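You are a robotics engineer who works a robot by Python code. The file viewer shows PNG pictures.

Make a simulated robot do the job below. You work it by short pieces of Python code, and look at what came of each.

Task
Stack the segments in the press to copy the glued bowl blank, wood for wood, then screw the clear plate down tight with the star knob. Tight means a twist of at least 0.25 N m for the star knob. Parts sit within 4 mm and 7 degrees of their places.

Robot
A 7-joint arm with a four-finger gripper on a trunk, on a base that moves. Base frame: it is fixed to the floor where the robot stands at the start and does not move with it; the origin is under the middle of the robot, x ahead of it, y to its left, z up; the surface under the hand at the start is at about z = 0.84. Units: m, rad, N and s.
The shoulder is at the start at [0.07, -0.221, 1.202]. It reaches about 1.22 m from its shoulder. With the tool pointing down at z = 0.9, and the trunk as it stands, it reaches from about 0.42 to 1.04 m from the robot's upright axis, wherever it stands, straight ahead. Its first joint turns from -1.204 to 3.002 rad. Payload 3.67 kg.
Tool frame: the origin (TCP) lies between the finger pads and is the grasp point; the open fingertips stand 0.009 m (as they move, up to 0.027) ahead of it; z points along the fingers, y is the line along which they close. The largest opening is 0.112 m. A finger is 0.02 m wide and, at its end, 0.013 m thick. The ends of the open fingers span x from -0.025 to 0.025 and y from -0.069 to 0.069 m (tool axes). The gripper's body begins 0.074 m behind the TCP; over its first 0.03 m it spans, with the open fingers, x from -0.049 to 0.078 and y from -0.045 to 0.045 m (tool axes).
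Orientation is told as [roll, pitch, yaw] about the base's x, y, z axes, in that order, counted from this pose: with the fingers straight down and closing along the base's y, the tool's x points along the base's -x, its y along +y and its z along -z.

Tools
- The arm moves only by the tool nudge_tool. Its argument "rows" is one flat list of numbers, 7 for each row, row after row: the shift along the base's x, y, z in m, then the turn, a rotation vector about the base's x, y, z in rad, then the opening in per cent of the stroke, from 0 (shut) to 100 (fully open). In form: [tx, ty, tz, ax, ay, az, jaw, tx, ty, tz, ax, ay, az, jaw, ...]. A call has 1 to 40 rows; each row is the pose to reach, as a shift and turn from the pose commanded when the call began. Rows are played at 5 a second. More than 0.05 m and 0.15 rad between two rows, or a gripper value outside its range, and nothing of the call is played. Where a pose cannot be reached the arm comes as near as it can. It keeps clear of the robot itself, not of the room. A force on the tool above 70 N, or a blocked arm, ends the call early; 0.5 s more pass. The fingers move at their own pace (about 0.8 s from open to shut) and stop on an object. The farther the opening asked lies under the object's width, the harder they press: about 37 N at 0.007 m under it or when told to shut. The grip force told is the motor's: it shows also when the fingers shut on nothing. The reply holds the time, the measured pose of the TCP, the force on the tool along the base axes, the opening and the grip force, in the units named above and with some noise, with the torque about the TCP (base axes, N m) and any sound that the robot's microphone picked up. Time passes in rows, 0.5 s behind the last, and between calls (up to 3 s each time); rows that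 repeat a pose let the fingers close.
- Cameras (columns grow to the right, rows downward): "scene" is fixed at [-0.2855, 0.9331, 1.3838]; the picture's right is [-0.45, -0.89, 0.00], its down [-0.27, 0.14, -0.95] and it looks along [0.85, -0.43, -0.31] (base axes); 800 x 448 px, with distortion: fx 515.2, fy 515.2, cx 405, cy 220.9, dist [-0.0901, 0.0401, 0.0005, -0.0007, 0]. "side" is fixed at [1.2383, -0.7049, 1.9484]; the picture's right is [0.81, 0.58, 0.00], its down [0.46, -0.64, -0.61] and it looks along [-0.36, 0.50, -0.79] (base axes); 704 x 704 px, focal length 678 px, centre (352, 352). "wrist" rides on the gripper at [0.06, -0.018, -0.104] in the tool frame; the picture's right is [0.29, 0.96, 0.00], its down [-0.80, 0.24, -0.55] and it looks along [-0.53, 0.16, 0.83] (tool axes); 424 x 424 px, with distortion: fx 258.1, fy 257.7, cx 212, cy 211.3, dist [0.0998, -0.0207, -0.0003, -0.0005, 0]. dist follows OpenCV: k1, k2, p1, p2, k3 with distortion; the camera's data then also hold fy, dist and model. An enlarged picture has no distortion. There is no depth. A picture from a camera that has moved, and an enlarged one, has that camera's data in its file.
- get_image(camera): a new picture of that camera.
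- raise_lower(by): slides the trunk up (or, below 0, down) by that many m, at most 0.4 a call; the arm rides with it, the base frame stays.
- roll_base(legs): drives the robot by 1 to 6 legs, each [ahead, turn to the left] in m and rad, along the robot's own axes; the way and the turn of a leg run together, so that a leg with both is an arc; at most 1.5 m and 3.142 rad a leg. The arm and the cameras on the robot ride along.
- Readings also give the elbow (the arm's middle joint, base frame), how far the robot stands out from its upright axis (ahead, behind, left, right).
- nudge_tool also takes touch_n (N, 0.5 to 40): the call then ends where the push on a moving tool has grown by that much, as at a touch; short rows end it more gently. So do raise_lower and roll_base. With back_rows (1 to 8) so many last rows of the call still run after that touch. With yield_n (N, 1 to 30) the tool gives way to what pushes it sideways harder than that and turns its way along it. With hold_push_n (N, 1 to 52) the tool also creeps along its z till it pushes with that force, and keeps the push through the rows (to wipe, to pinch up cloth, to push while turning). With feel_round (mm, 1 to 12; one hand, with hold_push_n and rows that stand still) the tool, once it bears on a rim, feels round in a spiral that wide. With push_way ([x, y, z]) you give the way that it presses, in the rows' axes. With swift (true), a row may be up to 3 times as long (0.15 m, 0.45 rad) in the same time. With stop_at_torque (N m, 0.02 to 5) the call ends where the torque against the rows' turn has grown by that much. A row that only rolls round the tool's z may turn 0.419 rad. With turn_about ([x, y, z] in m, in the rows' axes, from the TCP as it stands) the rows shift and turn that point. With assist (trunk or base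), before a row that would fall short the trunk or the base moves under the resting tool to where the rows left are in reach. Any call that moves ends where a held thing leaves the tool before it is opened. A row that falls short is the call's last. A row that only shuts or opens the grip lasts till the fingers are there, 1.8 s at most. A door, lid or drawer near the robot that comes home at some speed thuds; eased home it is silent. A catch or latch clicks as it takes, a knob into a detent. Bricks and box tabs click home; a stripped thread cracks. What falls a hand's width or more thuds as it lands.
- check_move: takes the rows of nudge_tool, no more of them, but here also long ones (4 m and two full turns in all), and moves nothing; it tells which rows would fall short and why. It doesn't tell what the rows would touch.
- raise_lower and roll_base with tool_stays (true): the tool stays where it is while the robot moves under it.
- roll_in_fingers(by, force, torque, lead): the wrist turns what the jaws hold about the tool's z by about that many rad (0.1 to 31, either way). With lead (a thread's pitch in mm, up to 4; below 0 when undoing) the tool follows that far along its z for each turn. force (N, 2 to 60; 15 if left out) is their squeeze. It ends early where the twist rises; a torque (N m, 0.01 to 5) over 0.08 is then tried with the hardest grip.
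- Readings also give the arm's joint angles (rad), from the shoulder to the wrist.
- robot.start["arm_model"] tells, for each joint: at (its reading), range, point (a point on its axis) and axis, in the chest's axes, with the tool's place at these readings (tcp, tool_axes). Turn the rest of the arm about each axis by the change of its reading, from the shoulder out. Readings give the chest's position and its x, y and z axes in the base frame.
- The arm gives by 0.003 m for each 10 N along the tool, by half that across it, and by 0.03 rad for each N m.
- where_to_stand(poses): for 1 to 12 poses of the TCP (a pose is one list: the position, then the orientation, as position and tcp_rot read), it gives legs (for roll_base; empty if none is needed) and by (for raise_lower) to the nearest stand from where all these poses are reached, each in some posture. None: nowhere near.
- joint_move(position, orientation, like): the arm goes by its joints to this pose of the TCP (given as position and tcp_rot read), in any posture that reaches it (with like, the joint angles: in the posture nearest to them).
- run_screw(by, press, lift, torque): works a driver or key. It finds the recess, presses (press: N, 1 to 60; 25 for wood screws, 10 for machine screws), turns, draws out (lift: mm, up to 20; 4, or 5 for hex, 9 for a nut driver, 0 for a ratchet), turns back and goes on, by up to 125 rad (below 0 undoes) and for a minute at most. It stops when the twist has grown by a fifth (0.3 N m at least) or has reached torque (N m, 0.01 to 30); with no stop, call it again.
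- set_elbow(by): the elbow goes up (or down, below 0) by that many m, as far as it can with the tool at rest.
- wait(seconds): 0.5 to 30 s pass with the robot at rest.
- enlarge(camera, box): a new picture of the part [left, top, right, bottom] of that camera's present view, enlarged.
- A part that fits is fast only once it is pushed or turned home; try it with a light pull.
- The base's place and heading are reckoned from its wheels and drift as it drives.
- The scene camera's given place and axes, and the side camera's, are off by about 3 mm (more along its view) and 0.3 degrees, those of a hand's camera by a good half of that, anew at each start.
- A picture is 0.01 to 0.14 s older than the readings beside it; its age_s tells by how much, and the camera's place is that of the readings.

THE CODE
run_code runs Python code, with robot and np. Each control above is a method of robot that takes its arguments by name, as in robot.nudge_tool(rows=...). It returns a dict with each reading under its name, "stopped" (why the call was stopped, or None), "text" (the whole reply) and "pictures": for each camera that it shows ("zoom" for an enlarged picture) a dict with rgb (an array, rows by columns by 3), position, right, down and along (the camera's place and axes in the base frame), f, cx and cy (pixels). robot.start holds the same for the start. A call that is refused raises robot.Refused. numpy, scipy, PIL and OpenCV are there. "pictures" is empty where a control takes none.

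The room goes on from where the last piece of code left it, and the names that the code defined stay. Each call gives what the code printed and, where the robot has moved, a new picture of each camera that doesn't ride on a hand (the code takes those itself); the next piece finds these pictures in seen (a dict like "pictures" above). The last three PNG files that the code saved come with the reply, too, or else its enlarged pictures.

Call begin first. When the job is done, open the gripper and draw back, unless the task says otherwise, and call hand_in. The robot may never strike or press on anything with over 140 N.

Request:
begin()

```text
The code runs in /workdir/runs/start0.
t: 0.0
position: [0.6967, -0.2194, 1.2551]
tcp_rot: [-0.001, 0.0, -0.003]
force: [-0.9, -0.4, 0.0]
ft_torque: [-0.01, 0.03, 0.03]
gripper_width: 0.112
grip_force: 0.0
joint angles: [2.833, 0.051, 0.051, 1.791, -0.073, -1.045, 0.07]
elbow: [0.2623, -0.2443, 1.6847]
trunk travel left (down, up): [-0.65, 0.19]
robot x, y, heading: [0.0031, 0.0, -0.001]
stands out: [0.75, 0.28, 0.3, 0.307]
chest position: [-0.0007, -0.0005, 1.2018]
chest axes: [[1.0, 0.0, -0.0001], [0.0, 1.0, 0.0003], [0.0001, -0.0003, 1.0]]
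at 0 s; pictures: scene, side
```

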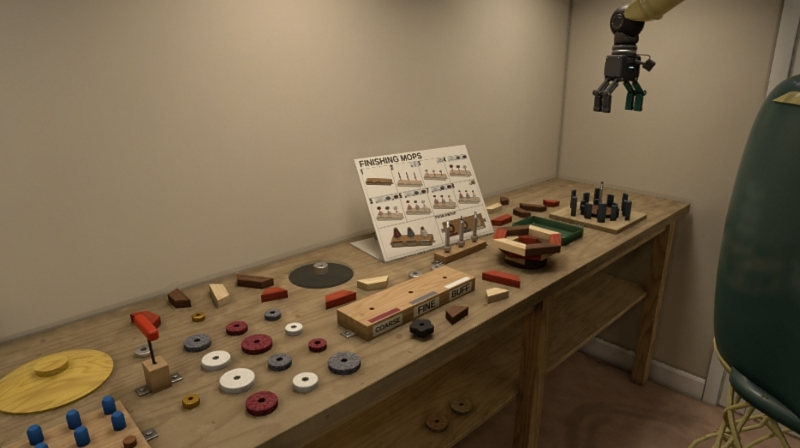

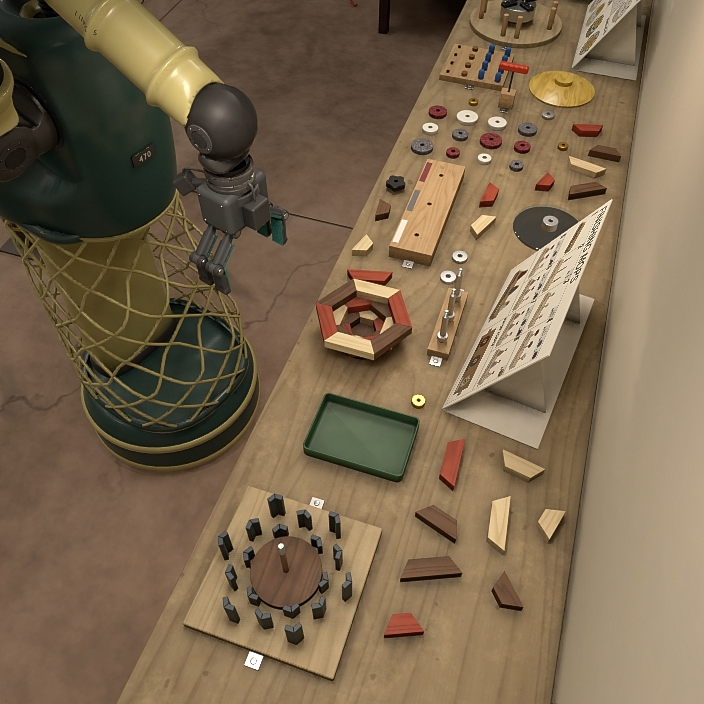

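```python
import json
print({k:(v if k not in('pictures',) else list(v.keys())) for k,v in robot.start.items()})
from PIL import Image
def save(p,name):
    Image.fromarray(np.asarray(p['rgb']).astype(np.uint8)).save(name)
r=robot.enlarge(camera='side',box=[300,260,430,390]); save(r['pictures']['zoom'],'a.png')
print({k:v for k,v in r['pictures']['zoom'].items() if k!='rgb'}, r['pictures']['zoom']['rgb'].shape)
r=robot.enlarge(camera='side',box=[170,470,400,700]); save(r['pictures']['zoom'],'b.png')
r=robot.enlarge(camera='scene',box=[470,200,590,290]); save(r['pictures']['zoom'],'c.png')
```

```text
{'stopped': None, 'text': 't: 0.0\nposition: [0.6967, -0.2194, 1.2551]\ntcp_rot: [-0.001, 0.0, -0.003]\nforce: [-0.9, -0.4, 0.0]\nft_torque: [-0.01, 0.03, 0.03]\ngripper_width: 0.112\ngrip_force: 0.0\njoint angles: [2.833, 0.051, 0.051, 1.791, -0.073, -1.045, 0.07]\nelbow: [0.2623, -0.2443, 1.6847]\ntrunk travel left (down, up): [-0.65, 0.19]\nrobot x, y, heading: [0.0031, 0.0, -0.001]\nstands out: [0.75, 0.28, 0.3, 0.307]\nchest position: [-0.0007, -0.0005, 1.2018]\nchest axes: [[1.0, 0.0, -0.0001], [0.0, 1.0, 0.0003], [0.0001, -0.0003, 1.0]]', 't': 0.0, 'position': [0.6967, -0.2194, 1.2551], 'tcp_rot': [-0.001, 0.0, -0.003], 'force': [-0.9, -0.4, 0.0], 'ft_torque': [-0.01, 0.03, 0.03], 'gripper_width': 0.112, 'grip_force': 0.0, 'joint angles': [2.833, 0.051, 0.051, 1.791, -0.073, -1.045, 0.07], 'elbow': [0.2623, -0.2443, 1.6847], 'trunk travel left (down, up)': [-0.65, 0.19], 'robot x, y, heading': [0.0031, 0.0, -0.001], 'stands out': [0.75, 0.28, 0.3, 0.307], 'chest position': [-0.0007, -0.0005, 1.2018], 'chest axes': [[1.0, 0.0, -0.0001], [0.0, 1.0, 0.0003], [0.0001, -0.0003, 1.0]], 'pictures': ['scene', 'wrist', 'side'], 'arm_model': {'at': [2.83215, 0.05009, 0.05027,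 1.79071, -0.07278, -1.04493, 0.06946], 'range': [[-1.15192, 2.96706], [-0.40143, 2.56563], [-2.56563, 2.56563], [0.03491, 2.51327], [-2.86234, 2.86234], [-2.00713, 2.00713], [-3.00197, 3.00197]], 'point': [[0.0698, -0.1358, 0.0001], [0.0698, -0.2211, 0.0002], [0.1172, -0.2289, 0.1486], [0.2627, -0.2452, 0.4839], [0.4137, -0.2374, 0.4383], [0.6953, -0.2179, 0.2745], [0.6953, -0.2179, 0.2195]], 'axis': [[0.0, -1.0, 0.0003], [0.9526, -0.0001, -0.3043], [0.304, -0.0498, 0.9514], [-0.0327, 0.9975, 0.0626], [0.8629, 0.0598, -0.5019], [0.0693, -0.9976, 0.0003], [0.0001, -0.0003, -1.0]], 'slides': [False, False, False, False, False, False, False], 'tcp': [0.6953, -0.2179, 0.053], 'tool_axes': [[-1.0, 0.0001, -0.0001], [0.0001, 1.0, -0.0003], [0.0001, -0.0003, -1.0]]}}
{'position': array([ 1.2383, -0.7049,  1.9484]), 'right': array([0.8123, 0.5832, 0.    ]), 'down': array([ 0.4612, -0.6424, -0.612 ]), 'along': array([-0.3569,  0.4972, -0.7908]), 'f': 3672.1, 'cx': 281.6, 'cy': 498.2, 'age_s': 0.072} (704, 704, 3)
at 0 s; pictures: a.png, b.png, c.png
```

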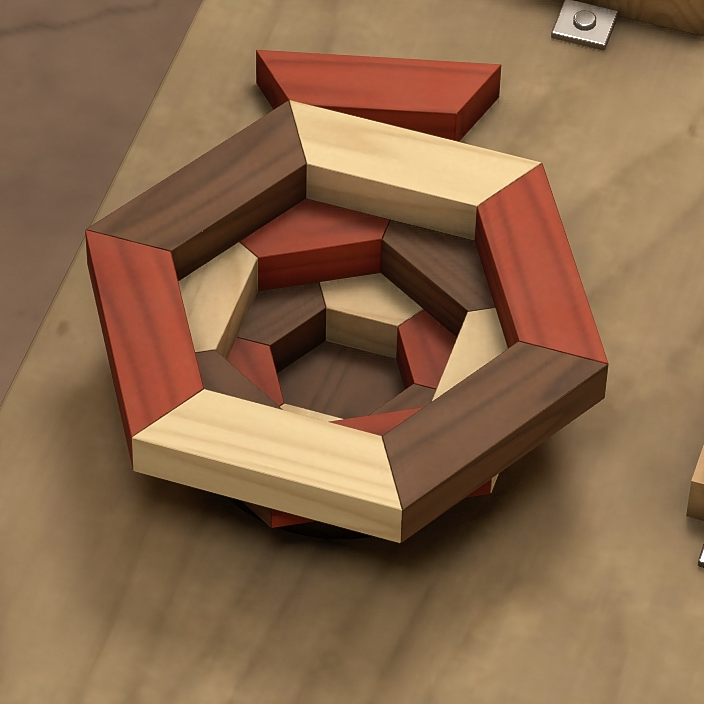

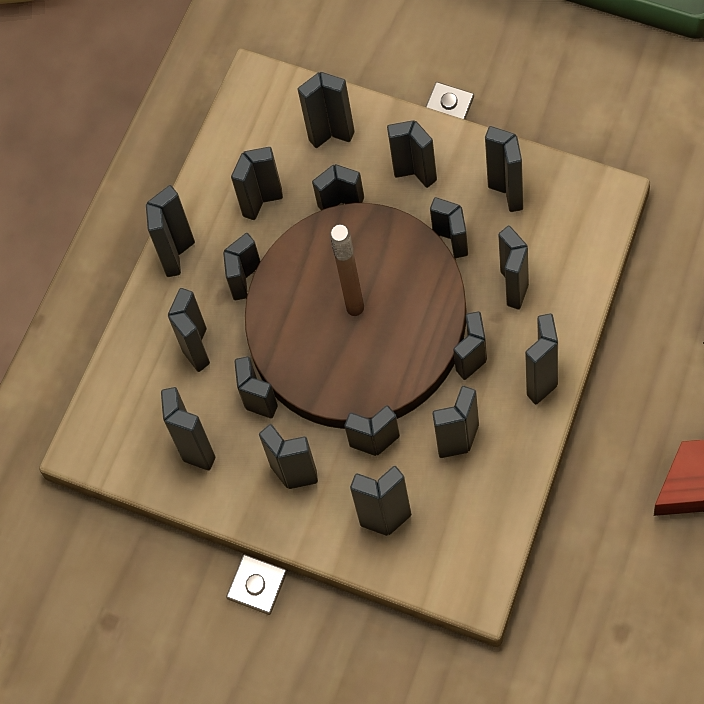

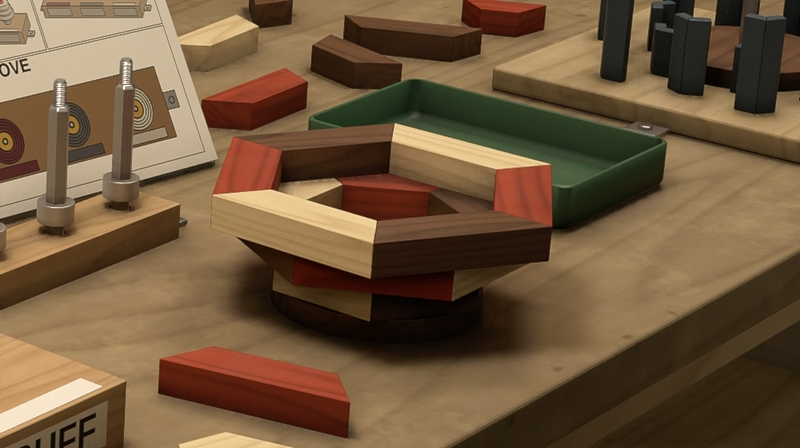

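```python
r=robot.enlarge(camera='side',box=[370,420,600,650]); save(r['pictures']['zoom'],'a.png')
r=robot.enlarge(camera='side',box=[330,130,510,310]); save(r['pictures']['zoom'],'b.png')
r=robot.enlarge(camera='side',box=[470,80,650,260]); save(r['pictures']['zoom'],'c.png')
```

```text
at 0 s; pictures: a.png, b.png, c.png
```

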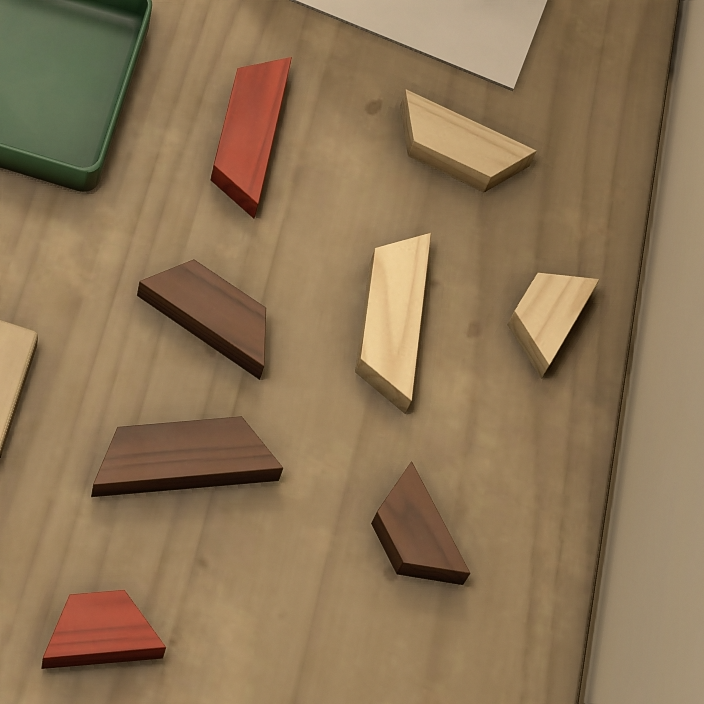

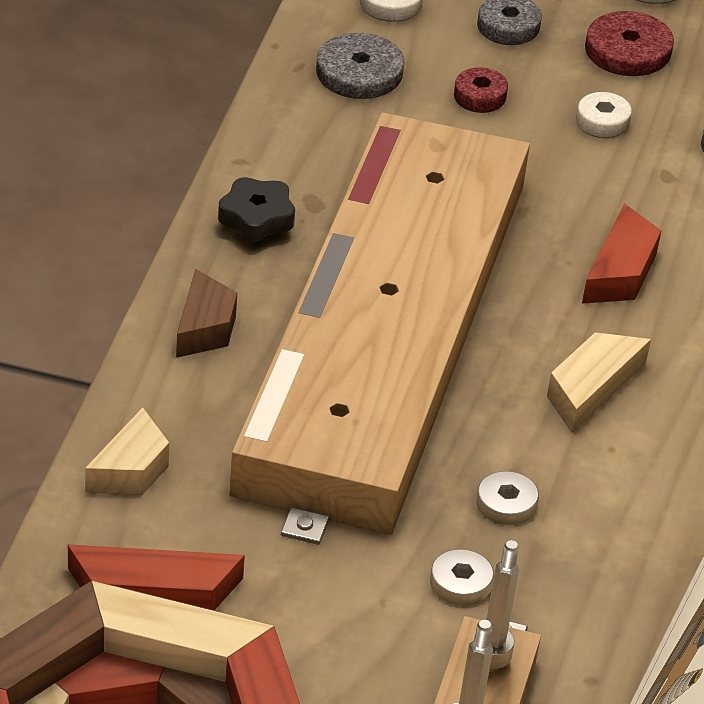

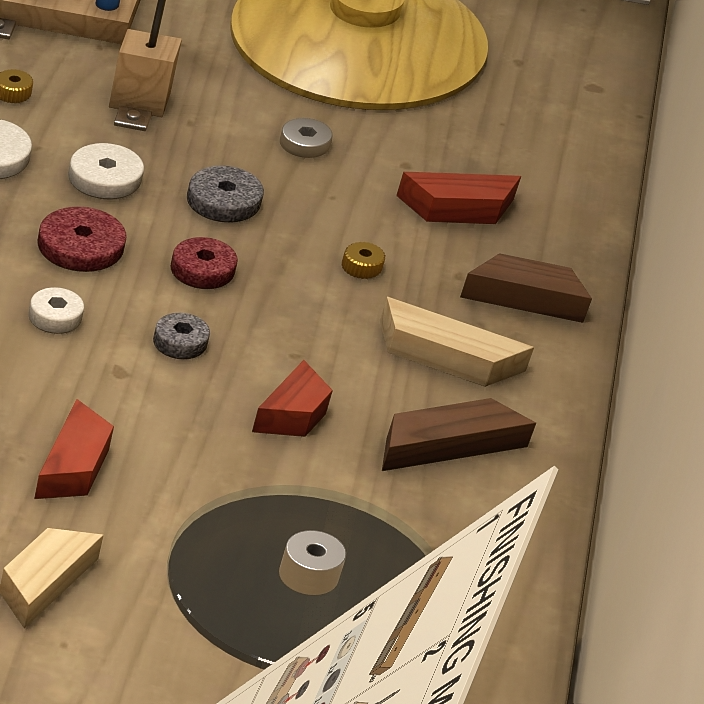

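```python
r=robot.enlarge(camera='scene',box=[140,240,400,340]); save(r['pictures']['zoom'],'a.png')
r=robot.enlarge(camera='scene',box=[540,170,660,240]); save(r['pictures']['zoom'],'b.png')
r=robot.get_image(camera='wrist'); save(r['pictures']['wrist'],'c.png')
print({k:v for k,v in r['pictures']['wrist'].items() if k!='rgb'})
```

```text
{'position': array([ 0.6362, -0.2363,  1.3583]), 'right': array([-2.889e-01,  9.573e-01, -8.000e-04]), 'down': array([0.7968, 0.2409, 0.554 ]), 'along': array([ 0.5306,  0.1594, -0.8325]), 'f': 258.1, 'cx': 212.0, 'cy': 211.3, 'fy': 257.7, 'dist': array([ 0.0998, -0.0207, -0.0003, -0.0005,  0.    ]), 'model': 'radial', 'age_s': 0.046}
at 0 s; pictures: a.png, b.png, c.png
```

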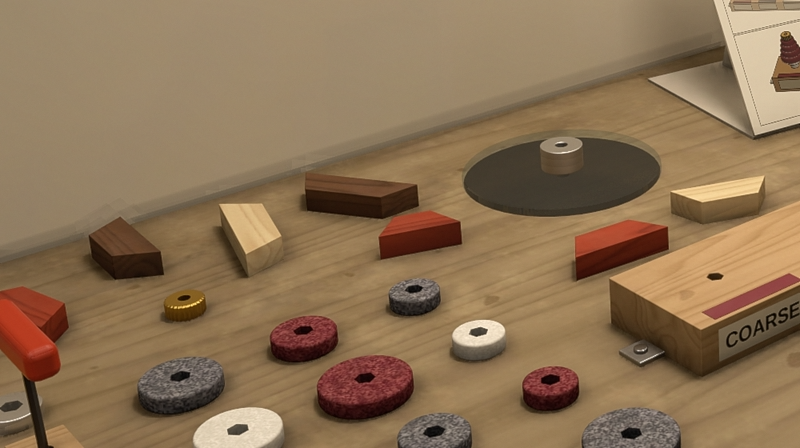

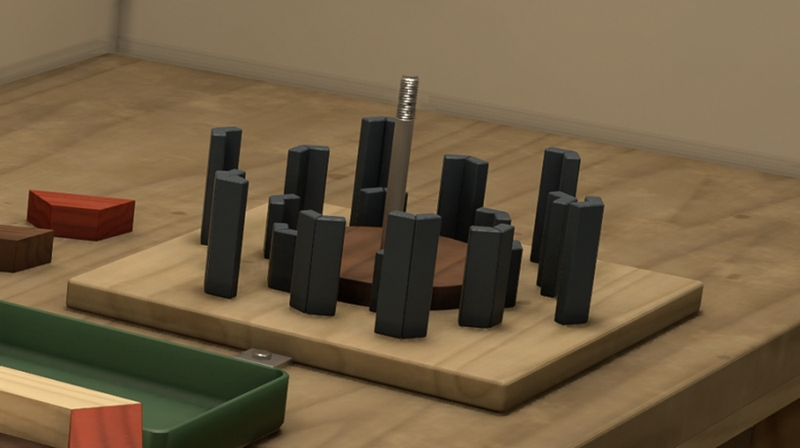

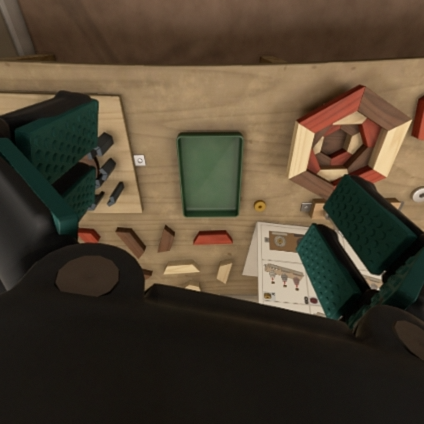

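```python
import time, cv2
from scipy.spatial.transform import Rotation as Rot
from scipy.optimize import least_squares
def ray(p,u,v):
    f=p['f']; fy=p.get('fy',f)
    if 'dist' in p and p['dist'] is not None:
        K=np.array([[f,0,p['cx']],[0,fy,p['cy']],[0,0,1.]])
        xy=cv2.undistortPoints(np.array([[[u,v]]],float),K,np.array(p['dist'],float))[0,0]
    else: xy=np.array([(u-p['cx'])/f,(v-p['cy'])/fy])
    d=np.array(p['along'])+xy[0]*np.array(p['right'])+xy[1]*np.array(p['down'])
    return np.array(p['position']),d/np.linalg.norm(d)
def onz(p,u,v,z):
    o,d=ray(p,u,v); return o+d*(z-o[2])/d[2]
def proj(p,X):
    X=np.atleast_2d(X)-np.array(p['position'])
    x=X@np.array(p['right']); y=X@np.array(p['down']); z=X@np.array(p['along'])
    x=x/z;y=y/z
    if 'dist' in p and p['dist'] is not None:
        k1,k2,p1,p2,k3=p['dist']; r2=x*x+y*y; g=1+k1*r2+k2*r2*r2+k3*r2**3
        x,y=x*g+2*p1*x*y+p2*(r2+2*x*x), y*g+p1*(r2+2*y*y)+2*p2*x*y
    return np.stack([p['f']*x+p['cx'],p.get('fy',p['f'])*y+p['cy']],1)
def tri(obs):
    A=np.zeros((3,3));b=np.zeros(3)
    for p,u,v in obs:
        o,d=ray(p,u,v); M=np.eye(3)-np.outer(d,d); A+=M;b+=M@o
    X=np.linalg.solve(A,b)
    return X,[np.round(proj(p,X)[0]-[u,v],1) for p,u,v in obs]
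np.set_printoptions(precision=4,suppress=True,linewidth=160)
def zoom(cam,box,name=None):
    p=robot.enlarge(camera=cam,box=box)['pictures']['zoom']
    if name: save(p,name)
    return p
S0=robot.start['pictures']['side']; C0=robot.start['pictures']['scene']
zb=zoom('side',[300,260,430,390]); zp=zoom('side',[170,470,400,700]); cb=zoom('scene',[470,200,590,290]); cp=zoom('scene',[540,170,660,240])
print('rod top',tri([(zp,340,233),(cp,410,77)]))
print('blank corners')
print(tri([(zb,290,100),(cb,375,243)]),tri([(zb,542,163),(cb,211,191)]),tri([(zb,133,440),(cb,552,165)]),tri([(zb,87,231),(cb,552,229)]),tri([(zb,401,510),(cb,394,123)]))
print('board',tri([(zp,241,48),(cp,503,385)]),tri([(zp,649,178),(cp,67,281)]),tri([(zp,40,467),(cp,703,283)]))
for n,(u,v) in dict(knob=(395,181),plate=(550,220),rl=(370,274),ms=(363,243),ws=(383,208),rm=(489,192),mm=(483,223),rs=(545,180),wl=(587,188),ml=(587,164),wm=(604,151),rm2=(587,128),rl2=(453,462),mm2=(523,463),wm2=(437,521),ml2=(499,522),ms2=(551,522),wl2=(431,567),ws2=(507,590),rs2=(404,623),card=(612,200)).items():
    print(n,onz(S0,u,v,0.857))
```

```text
rod top (array([ 0.9271, -0.4496,  0.9746]), [array([ 3.2, -0.3]), array([ 3.1, -0. ])])
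blank corners
(array([0.6608, 0.106 , 0.9151]), [array([ 1.4, -0.4]), array([1.1, 0.2])]) (array([0.7597, 0.1356, 0.9161]), [array([ 4.6, -1.6]), array([3.2, 1. ])]) (array([ 0.7132, -0.0639,  0.9144]), [array([ 2.4, -0.5]), array([1.6, 0.2])]) (array([0.6377, 0.007 , 0.9136]), [array([ 2.1, -0.4]), array([1.5, 0.2])]) (array([ 0.8103, -0.0334,  0.9149]), [array([ 4.5, -1.2]), array([2.8, 0.6])])
board (array([ 0.7732, -0.3669,  0.8578]), [array([ 2.7, -0.2]), array([ 3.3, -0.1])]) (array([ 1.0086, -0.2946,  0.8577]), [array([ 3.4, -0.7]), array([3.6, 0.6])]) (array([ 0.8446, -0.6034,  0.8589]), [array([ 3.2, -0.1]), array([ 3.1, -0.4])])
knob [0.5152 0.4889 0.857 ]
plate [0.8979 0.5829 0.857 ]
rl [0.6499 0.1838 0.857 ]
ms [0.5797 0.2565 0.857 ]
ws [0.5484 0.3856 0.857 ]
rm [0.7291 0.5895 0.857 ]
mm [0.7727 0.4799 0.857 ]
rs [0.8216 0.7137 0.857 ]
wl [0.9209 0.7463 0.857 ]
ml [0.8811 0.8368 0.857 ]
wm [0.8949 0.9148 0.857 ]
rm2 [0.816  0.9852 0.857 ]
rl2 [ 1.0408 -0.1165  0.857 ]
mm2 [ 1.1445 -0.0445  0.857 ]
wm2 [ 1.0762 -0.2303  0.857 ]
ml2 [ 1.163  -0.1702  0.857 ]
ms2 [ 1.235  -0.1185  0.857 ]
wl2 [ 1.1097 -0.3043  0.857 ]
ws2 [ 1.2281 -0.2653  0.857 ]
rs2 [ 1.122  -0.4043  0.857 ]
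card [0.9898 0.7391 0.857 ]
at 0 s; pictures: 012_zoom.png, 013_zoom.png, 014_zoom.png
```

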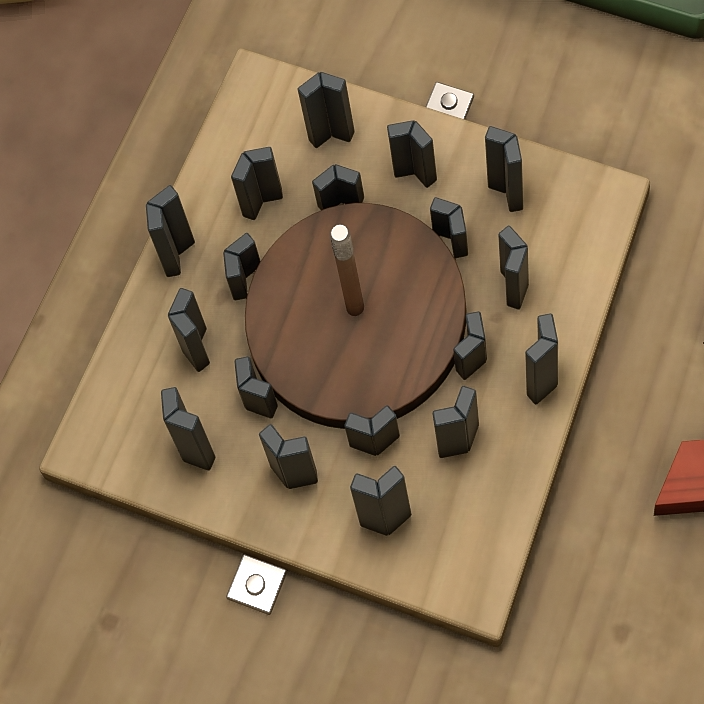

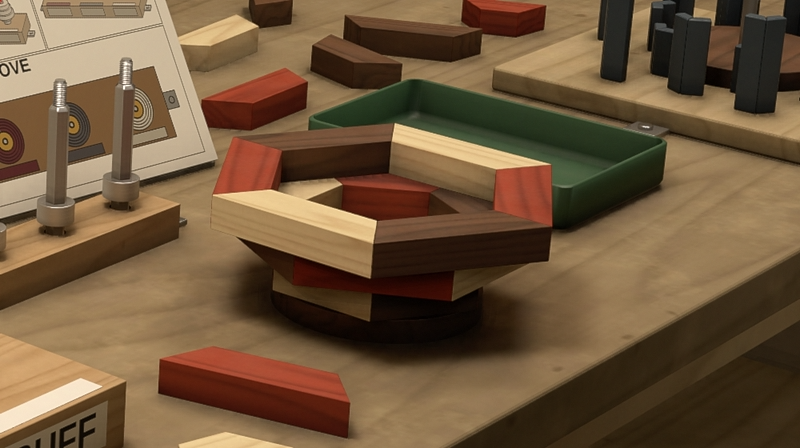

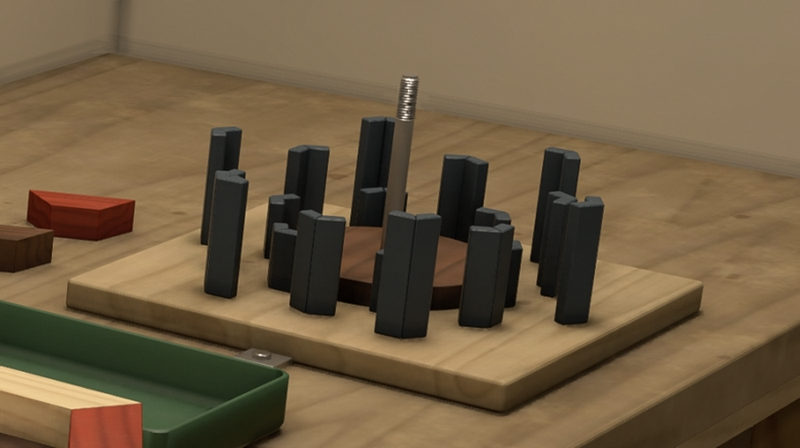

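```python
def state():
    r=robot.wait(seconds=0.5); return r
za=zoom('scene',[560,10,700,120],'a.png')
r=robot.nudge_tool(rows=[0,0,0,0,0,0,25]*3); print(r['text'])
zb_=zoom('scene',[560,10,700,120],'b.png')
zc=zoom('side',[170,170,310,310],'c.png')
```

```text
t: 1.4
position: [0.6969, -0.2198, 1.2552]
tcp_rot: [0.001, 0.0, -0.003]
force: [0.3, 0.1, -0.3]
mean force: [0.07, -0.15, 0.04]
ft_torque: [0.01, 0.01, 0.01]
gripper_width: 0.0285
grip_force: 0.0
joint angles: [2.833, 0.051, 0.051, 1.791, -0.073, -1.045, 0.07]
elbow: [0.2623, -0.2443, 1.6847]
joints allow a turn about the tool's z of: [1.222, -3.84]
trunk travel left (down, up): [-0.65, 0.19]
robot x, y, heading: [0.0031, 0.0, -0.001]
stands out: [0.75, 0.28, 0.3, 0.307]
chest position: [-0.0006, -0.0005, 1.2018]
chest axes: [[1.0, 0.0, -0.0002], [0.0, 1.0, 0.0002], [0.0002, -0.0002, 1.0]]
at 1 s; pictures: scene, side, a.png, b.png, c.png
```

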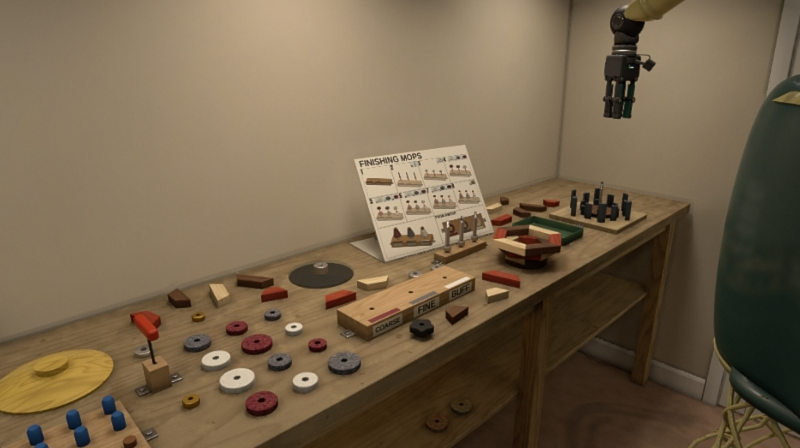

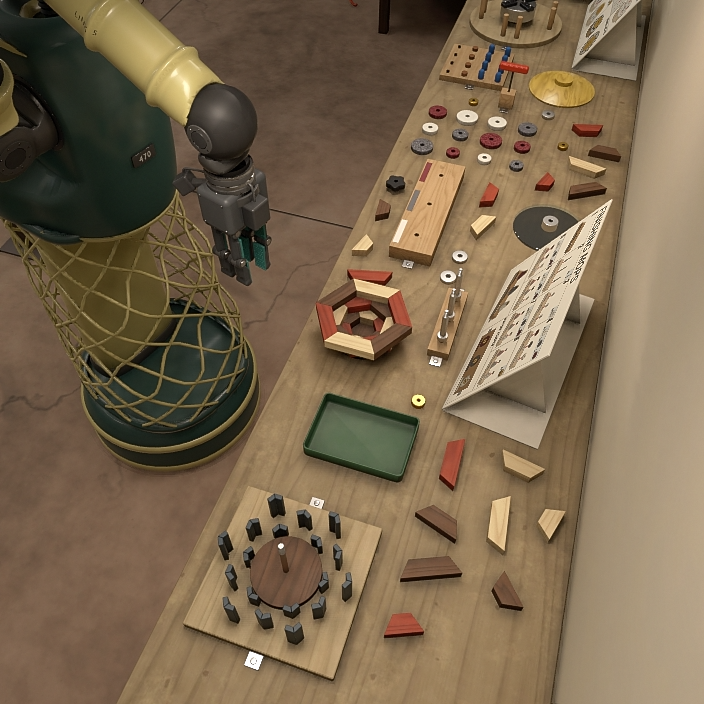

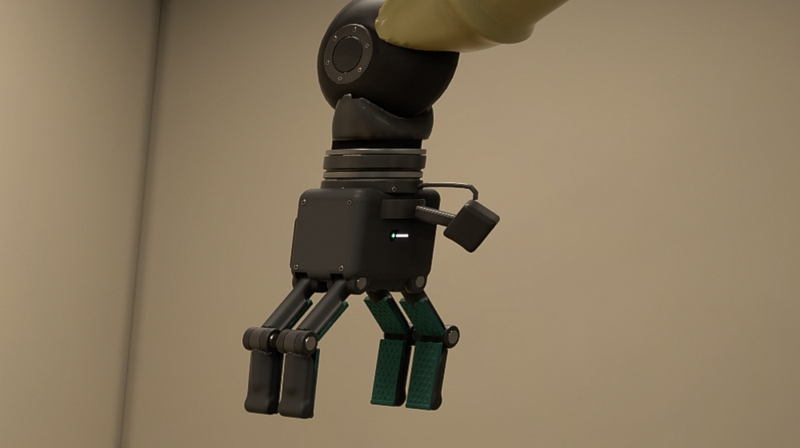

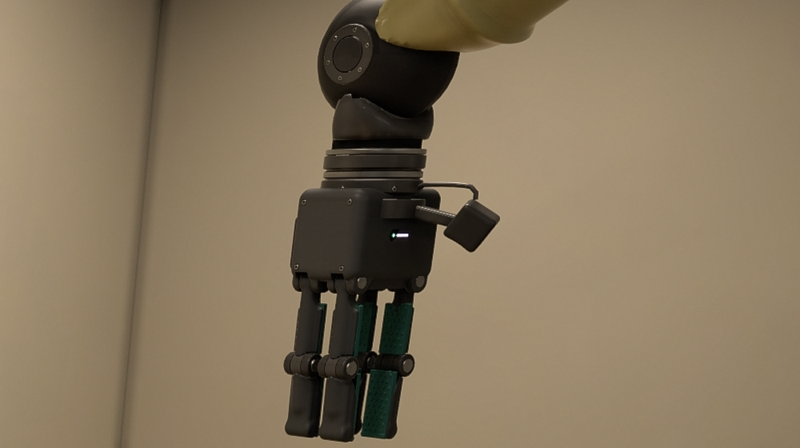

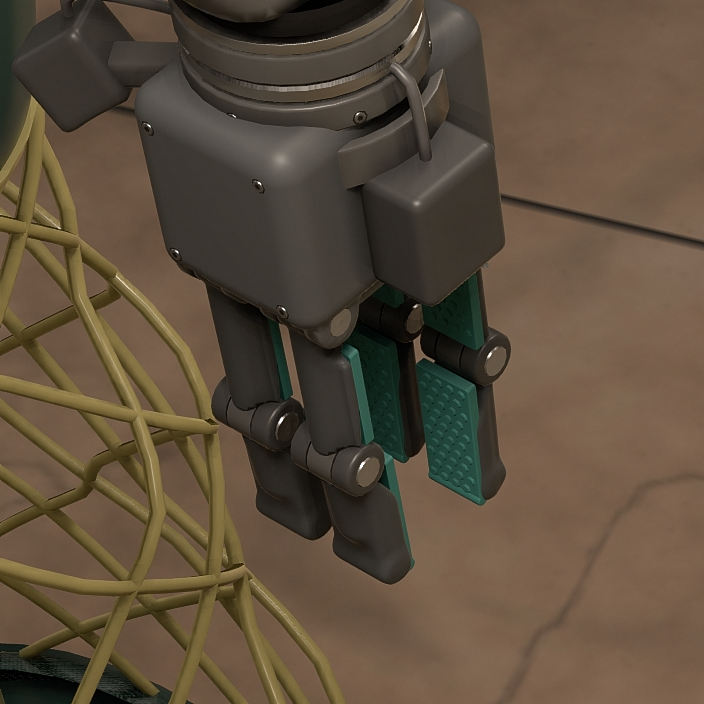

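```python
R0=np.diag([-1.,1,-1])
def Rof(rpy): return Rot.from_euler('xyz',rpy).as_matrix()@R0
def rpyof(R): return Rot.from_matrix(R@R0.T).as_euler('xyz')
def Ryaw(y): return Rof([0,0,y])
G={'jaw':25,'last':r}
def upd(r):
    G['last']=r; return r
def pose(r=None):
    r=r or G['last']; return np.array(r['position']),Rof(r['tcp_rot'])
def brief(r):
    print('t',r['t'],'pos',r['position'],'rot',r['tcp_rot'],'F',r.get('mean force',r['force']),'T',r['ft_torque'],'w',r['gripper_width'],'gf',r['grip_force'],'stop',r['stopped'],{k:v for k,v in r.items() if 'sound' in k or 'hear' in k})
def mkrows(dp,rv,jaw,step=0.04,astep=0.12,hold=1,ease=True):
    n=max(1,int(np.ceil(max(np.linalg.norm(dp)/step,np.linalg.norm(rv)/astep))))
    s=list(np.arange(1,n+1)/n)
    if ease and n>=2:
        s=[s[0]/2]+s[:-1]+[(s[-2]+1)/2,1.]
    s+= [1.]*hold
    return [list(dp*a)+list(rv*a)+[jaw] for a in s]
def play(rows,**kw):
    return upd(robot.nudge_tool(rows=[float(x) for r_ in rows for x in r_],**kw))
def move(p=None,R=None,jaw=None,step=0.04,astep=0.12,hold=1,rv=None,quiet=False,**kw):
    p0,Rc=pose()
    if jaw is not None: G['jaw']=jaw
    dp=np.zeros(3) if p is None else np.array(p,float)-p0
    if rv is None: rv=np.zeros(3) if R is None else Rot.from_matrix(R@Rc.T).as_rotvec()
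    rows=mkrows(dp,np.array(rv,float),G['jaw'],step,astep,hold)
    assert len(rows)<=40,len(rows)
    r=play(rows,**kw)
    if not quiet or r['stopped']: brief(r)
    return r
def rel(dp=(0,0,0),dyaw=0,jaw=None,step=0.04,hold=1,quiet=False,**kw):
    if jaw is not None: G['jaw']=jaw
    r=play(mkrows(np.array(dp,float),np.array([0,0,dyaw],float),G['jaw'],step,0.12,hold),**kw)
    if not quiet or r['stopped']: brief(r)
    return r
for a in [-3.1,-2.5,2.5,3.1]:
    print(a,robot.check_move(rows=[0,0,0,0,0,a/2,25,0,0,0,0,0,a,25])['text'])
move(R=Ryaw(np.radians(-49.6)))
g1=zoom('scene',[555,45,695,123],'a.png')
r=move(R=Ryaw(np.radians(40.4))); print(r['text'])
g2=zoom('scene',[555,45,695,123],'b.png')
w=robot.get_image(camera='wrist')['pictures']['wrist']; zoom('wrist',[0,0,424,424],'c.png')
for g in (g1,g2): print(proj(g,[r['position'],np.array(r['position'])+[0,0,0.05]]))
```

```text
-3.1 every row is in reach
-2.5 every row is in reach
2.5 every row is in reach
3.1 every row is in reach
t 3.7 pos [0.6966, -0.2189, 1.2547] rot [-0.002, 0.003, -0.862] F [0.9, 0.1, -1.0] T [-0.02, 0.01, 0.0] w 0.0285 gf 0.0 stop None {}
t 7.4 pos [0.6966, -0.2195, 1.2552] rot [0.002, -0.007, 0.699] F [-0.2, -0.3, 0.6] T [-0.04, 0.05, 0.01] w 0.0285 gf 0.0 stop None {}
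t: 7.4
position: [0.6966, -0.2195, 1.2552]
tcp_rot: [0.002, -0.007, 0.699]
force: [-0.2, -0.3, 0.6]
ft_torque: [-0.04, 0.05, 0.01]
gripper_width: 0.0285
grip_force: 0.0
joint angles: [2.813, 0.211, 0.194, 1.792, -0.293, -1.073, -0.438]
elbow: [0.2686, -0.3251, 1.6682]
joints allow a turn about the tool's z of: [1.92, -3.142]
trunk travel left (down, up): [-0.65, 0.19]
robot x, y, heading: [0.0031, 0.0, -0.001]
stands out: [0.755, 0.28, 0.3, 0.4]
chest position: [-0.0009, -0.0004, 1.2018]
chest axes: [[1.0, 0.0, 0.0], [0.0, 1.0, 0.0002], [0.0, -0.0002, 1.0]]
[[358.5942 359.0562]
 [371.9135 254.7235]]
[[358.5942 359.0562]
 [371.9135 254.7235]]
at 7 s; pictures: scene, side, a.png, b.png, c.png
```

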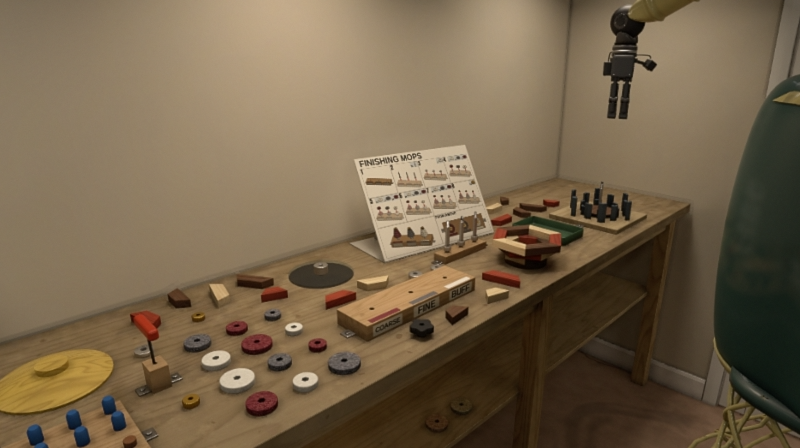

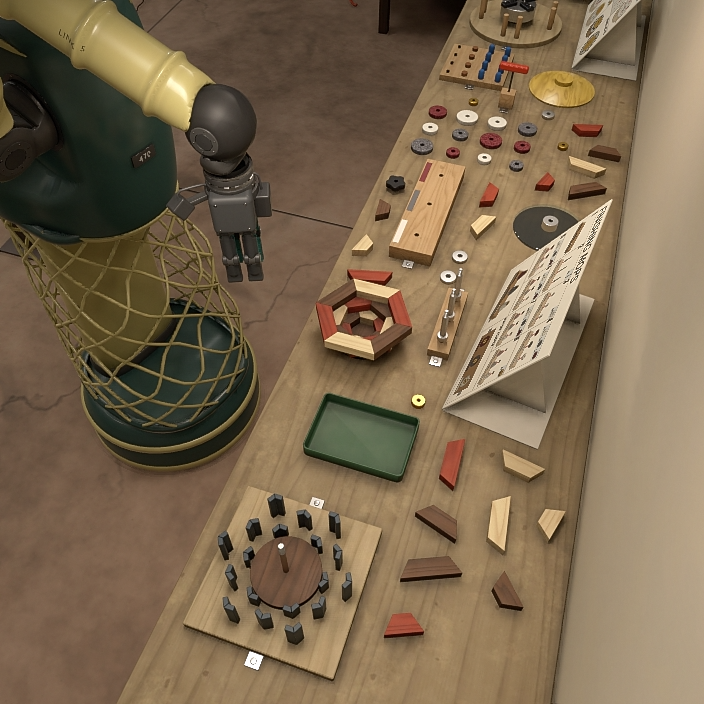

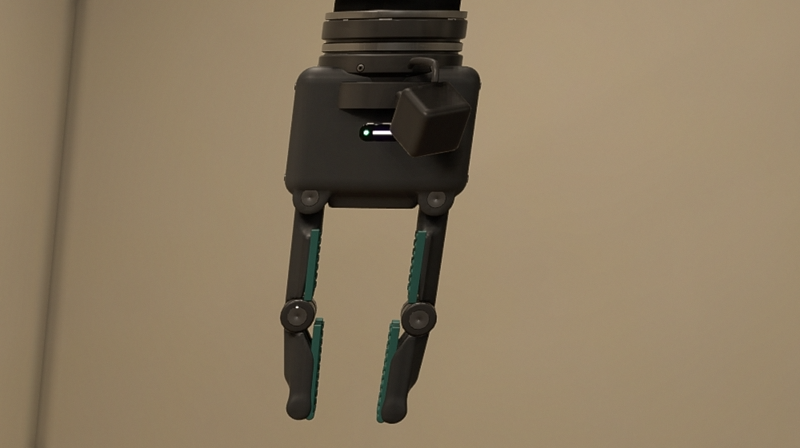

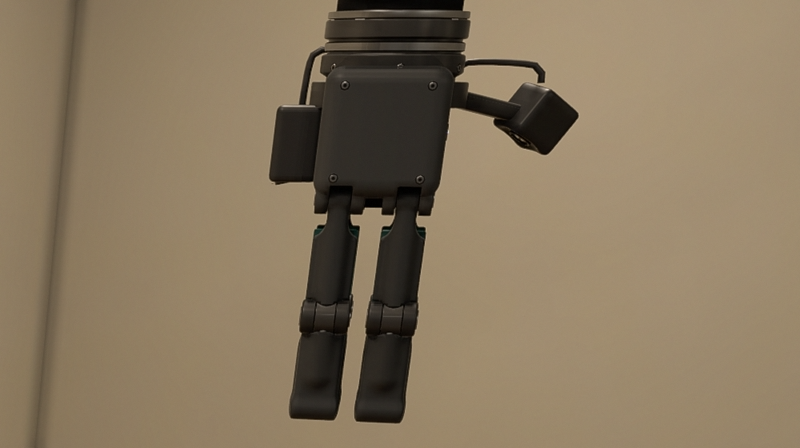

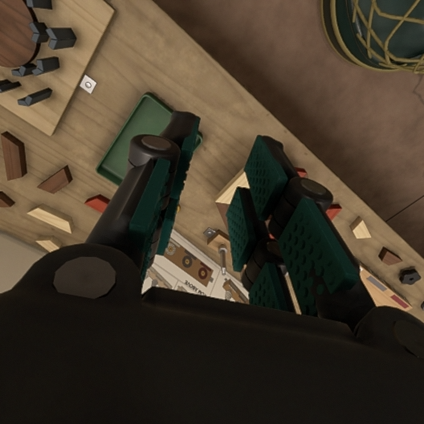

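```python
for uv in [(118,704),(250,440),(350,238),(468,0)]:
    X=onz(S0,*uv,0.843); print('edge',X, X[0]*.957+X[1]*.29)
for uv in [(552,704),(600,310),(640,40)]:
    X=onz(S0,*uv,0.843); print('back',X, X[0]*.957+X[1]*.29)
def wz(box=(0,0,424,424),name=None):
    return zoom('wrist',list(box),name)
move([0.90,-0.43,1.13],Ryaw(0.0),jaw=100)
w1=wz(name='a.png'); print({k:v for k,v in w1.items() if k!='rgb'},w1['rgb'].shape)
w1b=wz((100,0,330,230),name='b.png')
```

```text
edge [ 0.8416 -0.7423  0.843 ] 0.5901453091985093
edge [ 0.7058 -0.2907  0.843 ] 0.5911273637038511
edge [0.5364 0.2648 0.843 ] 0.5900952723193739
edge [0.1697 1.469  0.843 ] 0.5884397729537867
back [ 1.36   -0.3701  0.843 ] 1.1942396805813218
back [1.1085 0.3967 0.843 ] 1.1758985855042141
back [0.7518 1.5537 0.843 ] 1.1700712620934448
t 10.0 pos [0.8982, -0.4295, 1.1294] rot [0.002, 0.009, 0.006] F [-0.2, 0.0, -0.7] T [-0.03, 0.0, 0.02] w 0.112 gf 0.1 stop None {}
{'position': array([ 0.8404, -0.4479,  1.2336]), 'right': array([-0.2939,  0.9558,  0.004 ]), 'down': array([0.7999, 0.2436, 0.5485]), 'along': array([ 0.5233,  0.1644, -0.8362]), 'f': 271.3, 'cx': 211.7, 'cy': 211.1, 'age_s': 0.05} (424, 424, 3)
at 10 s; pictures: scene, side, a.png, b.png
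```

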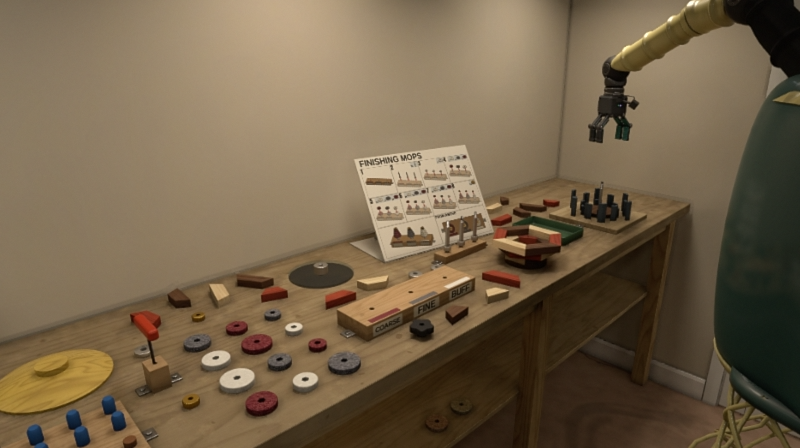

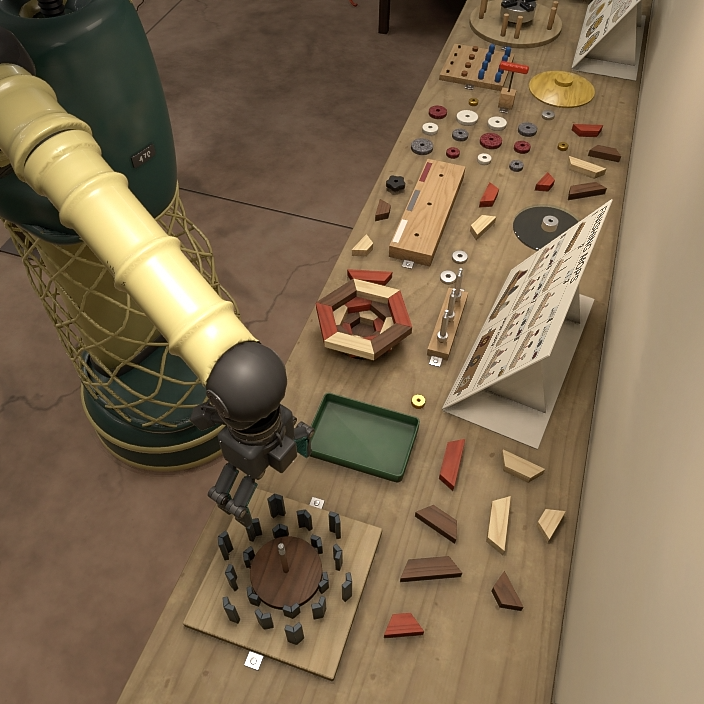

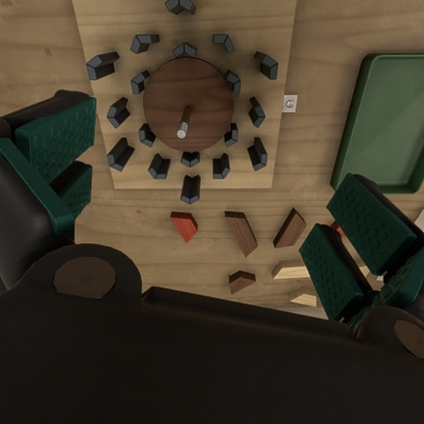

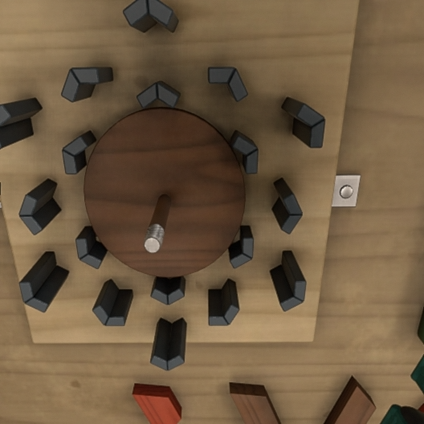

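```python
def mosaic(cam,box,tile=106,sc=None):
    l,t,r_,b=box
    nx=int(np.ceil((r_-l)/tile-1e-6)); ny=int(np.ceil((b-t)/tile-1e-6))
    W={'wrist':(424,424),'side':(704,704),'scene':(800,448)}[cam]
    ps=[]
    for j in range(ny):
        for i in range(nx):
            cx_=l+(i+.5)*(r_-l)/nx; cy_=t+(j+.5)*(b-t)/ny; h=tile/2+5
            x0=int(min(max(cx_-h,0),W[0]-2*h)); y0=int(min(max(cy_-h,0),W[1]-2*h))
            ps.append(zoom(cam,[x0,y0,x0+int(2*h),y0+int(2*h)]))
    f=float(np.median([p['f'] for p in ps]))
    xs=[];ys=[]
    for p in ps:
        H_,W_=p['rgb'].shape[:2]
        xs+=[(0-p['cx'])/p['f'],(W_-p['cx'])/p['f']]; ys+=[(0-p['cy'])/p['f'],(H_-p['cy'])/p['f']]
    x0,x1,y0,y1=min(xs),max(xs),min(ys),max(ys)
    Wm=int((x1-x0)*f);Hm=int((y1-y0)*f); cx=-x0*f; cy=-y0*f
    acc=np.zeros((Hm,Wm,3),np.float32); wt=np.zeros((Hm,Wm),np.float32)
    for p in ps:
        H_,W_=p['rgb'].shape[:2]; s=f/p['f']
        # pixel coords: continuous, pixel i covers [i,i+1]
        M=np.array([[s,0,cx-s*p['cx']+0.5*s-0.5],[0,s,cy-s*p['cy']+0.5*s-0.5]])
        yy,xx=np.mgrid[0:H_,0:W_]; w_=(np.minimum(np.minimum(xx,W_-1-xx),np.minimum(yy,H_-1-yy))).clip(0,20).astype(np.float32)
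        ww=cv2.warpAffine(w_,M,(Wm,Hm)); acc+=cv2.warpAffine(p['rgb'].astype(np.float32),M,(Wm,Hm),flags=cv2.INTER_CUBIC)*ww[...,None]; wt+=ww
    out=dict(rgb=(acc/np.maximum(wt,1e-6)[...,None]).clip(0,255).astype(np.uint8),f=f,cx=cx,cy=cy)
    for k in('position','right','down','along'): out[k]=np.mean([p[k] for p in ps],0)
    out['spread']=np.std([p['position'] for p in ps],0)
    return out
t0=time.time()
m1=mosaic('wrist',(80,0,292,212)); print(time.time()-t0,m1['rgb'].shape,m1['spread'],m1['f']); save(m1,'a.png')
brief(upd(robot.wait(seconds=0.5)))
```

```text
3.413073778152466 (781, 812, 3) [0. 0. 0.] 960.0999999999999
t 10.5 pos [0.8983, -0.4297, 1.1291] rot [0.002, 0.007, 0.006] F [0.18, -0.05, -0.03] T [-0.01, 0.01, -0.03] w 0.1116 gf 0.1 stop None {}
at 10 s; pictures: scene, side, a.png
```

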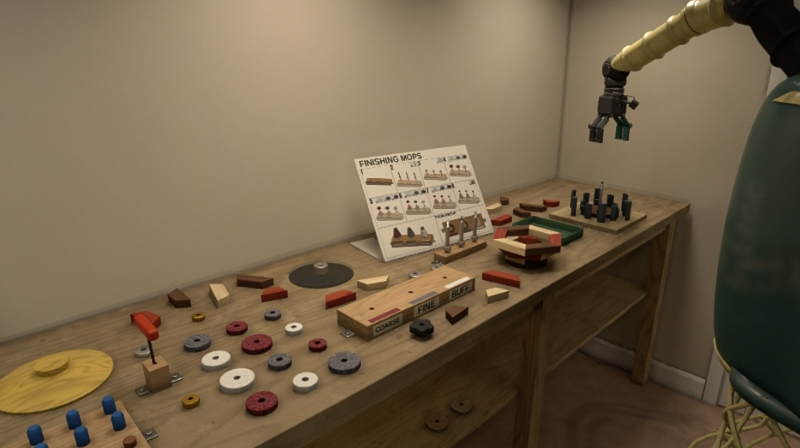

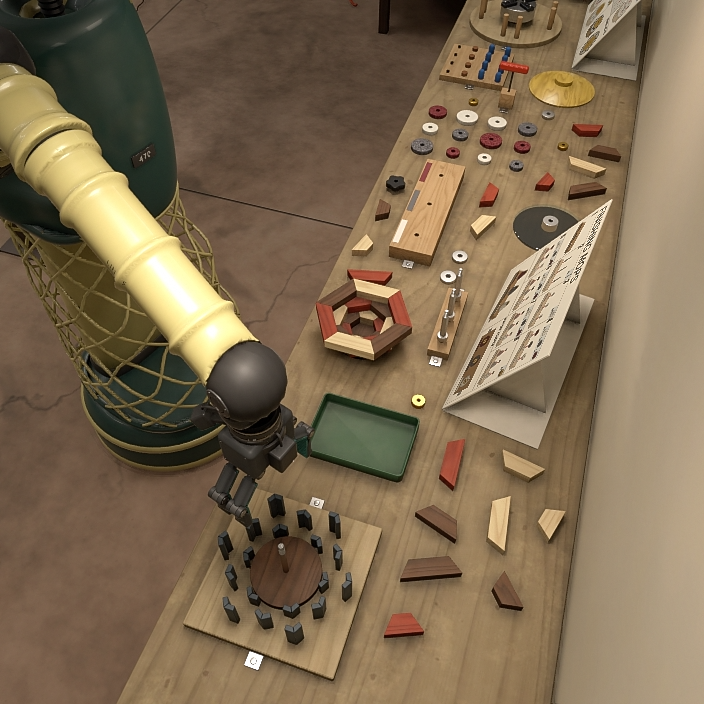

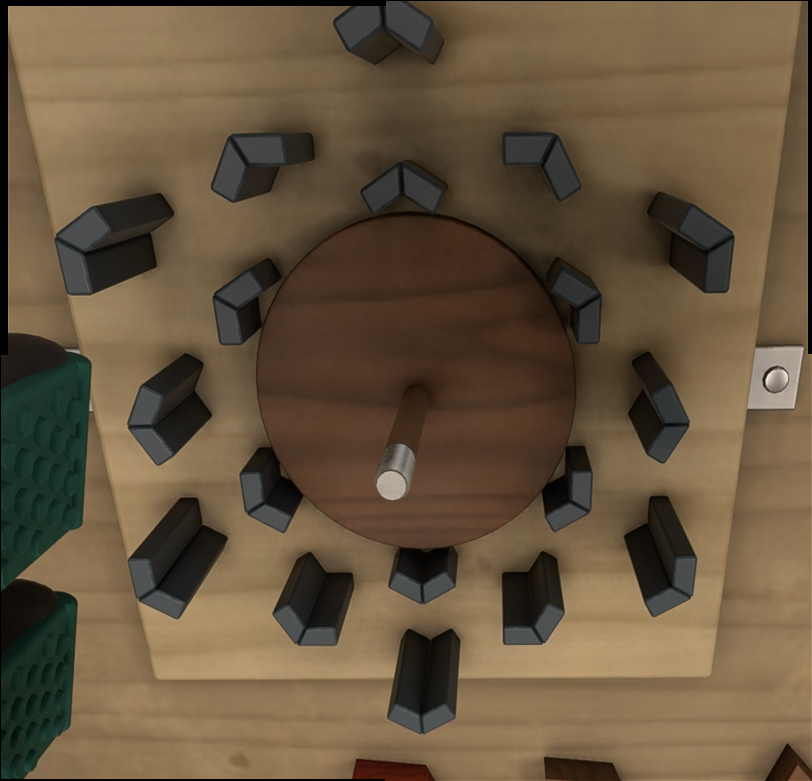

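```python
PC=np.array([0.927,-0.45])
VIEWS=[]
def settle_pose():
    r=upd(robot.wait(seconds=0.5)); return pose(r)
def wview(box=(60,0,378,212),tile=106):
    p,R=settle_pose()
    m=mosaic('wrist',box,tile); m['tcp']=p; m['R']=R
    return m
for i,yw in enumerate([0,-1.57,-2.9]):
    R=Ryaw(yw)
    p=np.r_[PC,1.08]+R@np.array([0.025,0.0,0])
    move(p,R); print(G['last']['joint angles'],G['last']['elbow'])
    VIEWS.append(wview((53,0,371,265))); save(VIEWS[-1],'abc'[i]+'.png')
```

```text
t 11.9 pos [0.903, -0.4489, 1.0805] rot [-0.002, -0.002, 0.0] F [0.0, 0.6, 0.0] T [0.01, -0.02, -0.02] w 0.1122 gf 0.0 stop None {}
[2.283, 0.286, -0.047, 1.192, -0.173, -1.07, -0.166] [0.4704, -0.3687, 1.5]
t 16.3 pos [0.9276, -0.4239, 1.0803] rot [-0.001, 0.003, -1.57] F [-0.2, -1.1, 0.4] T [0.01, 0.04, 0.0] w 0.1122 gf 0.1 stop None {}
[2.204, 0.066, -0.346, 1.122, 0.269, -1.119, 1.187] [0.5087, -0.2722, 1.4809]
t 20.1 pos [0.9494, -0.4454, 1.0809] rot [-0.002, -0.006, -2.9] F [0.5, -0.9, 0.3] T [-0.04, -0.02, 0.01] w 0.1122 gf 0.0 stop None {}
[2.084, -0.016, -0.599, 0.991, 0.552, -1.239, 2.389] [0.5374, -0.2324, 1.4314]
at 21 s; pictures: scene, side, a.png, b.png, c.png
```

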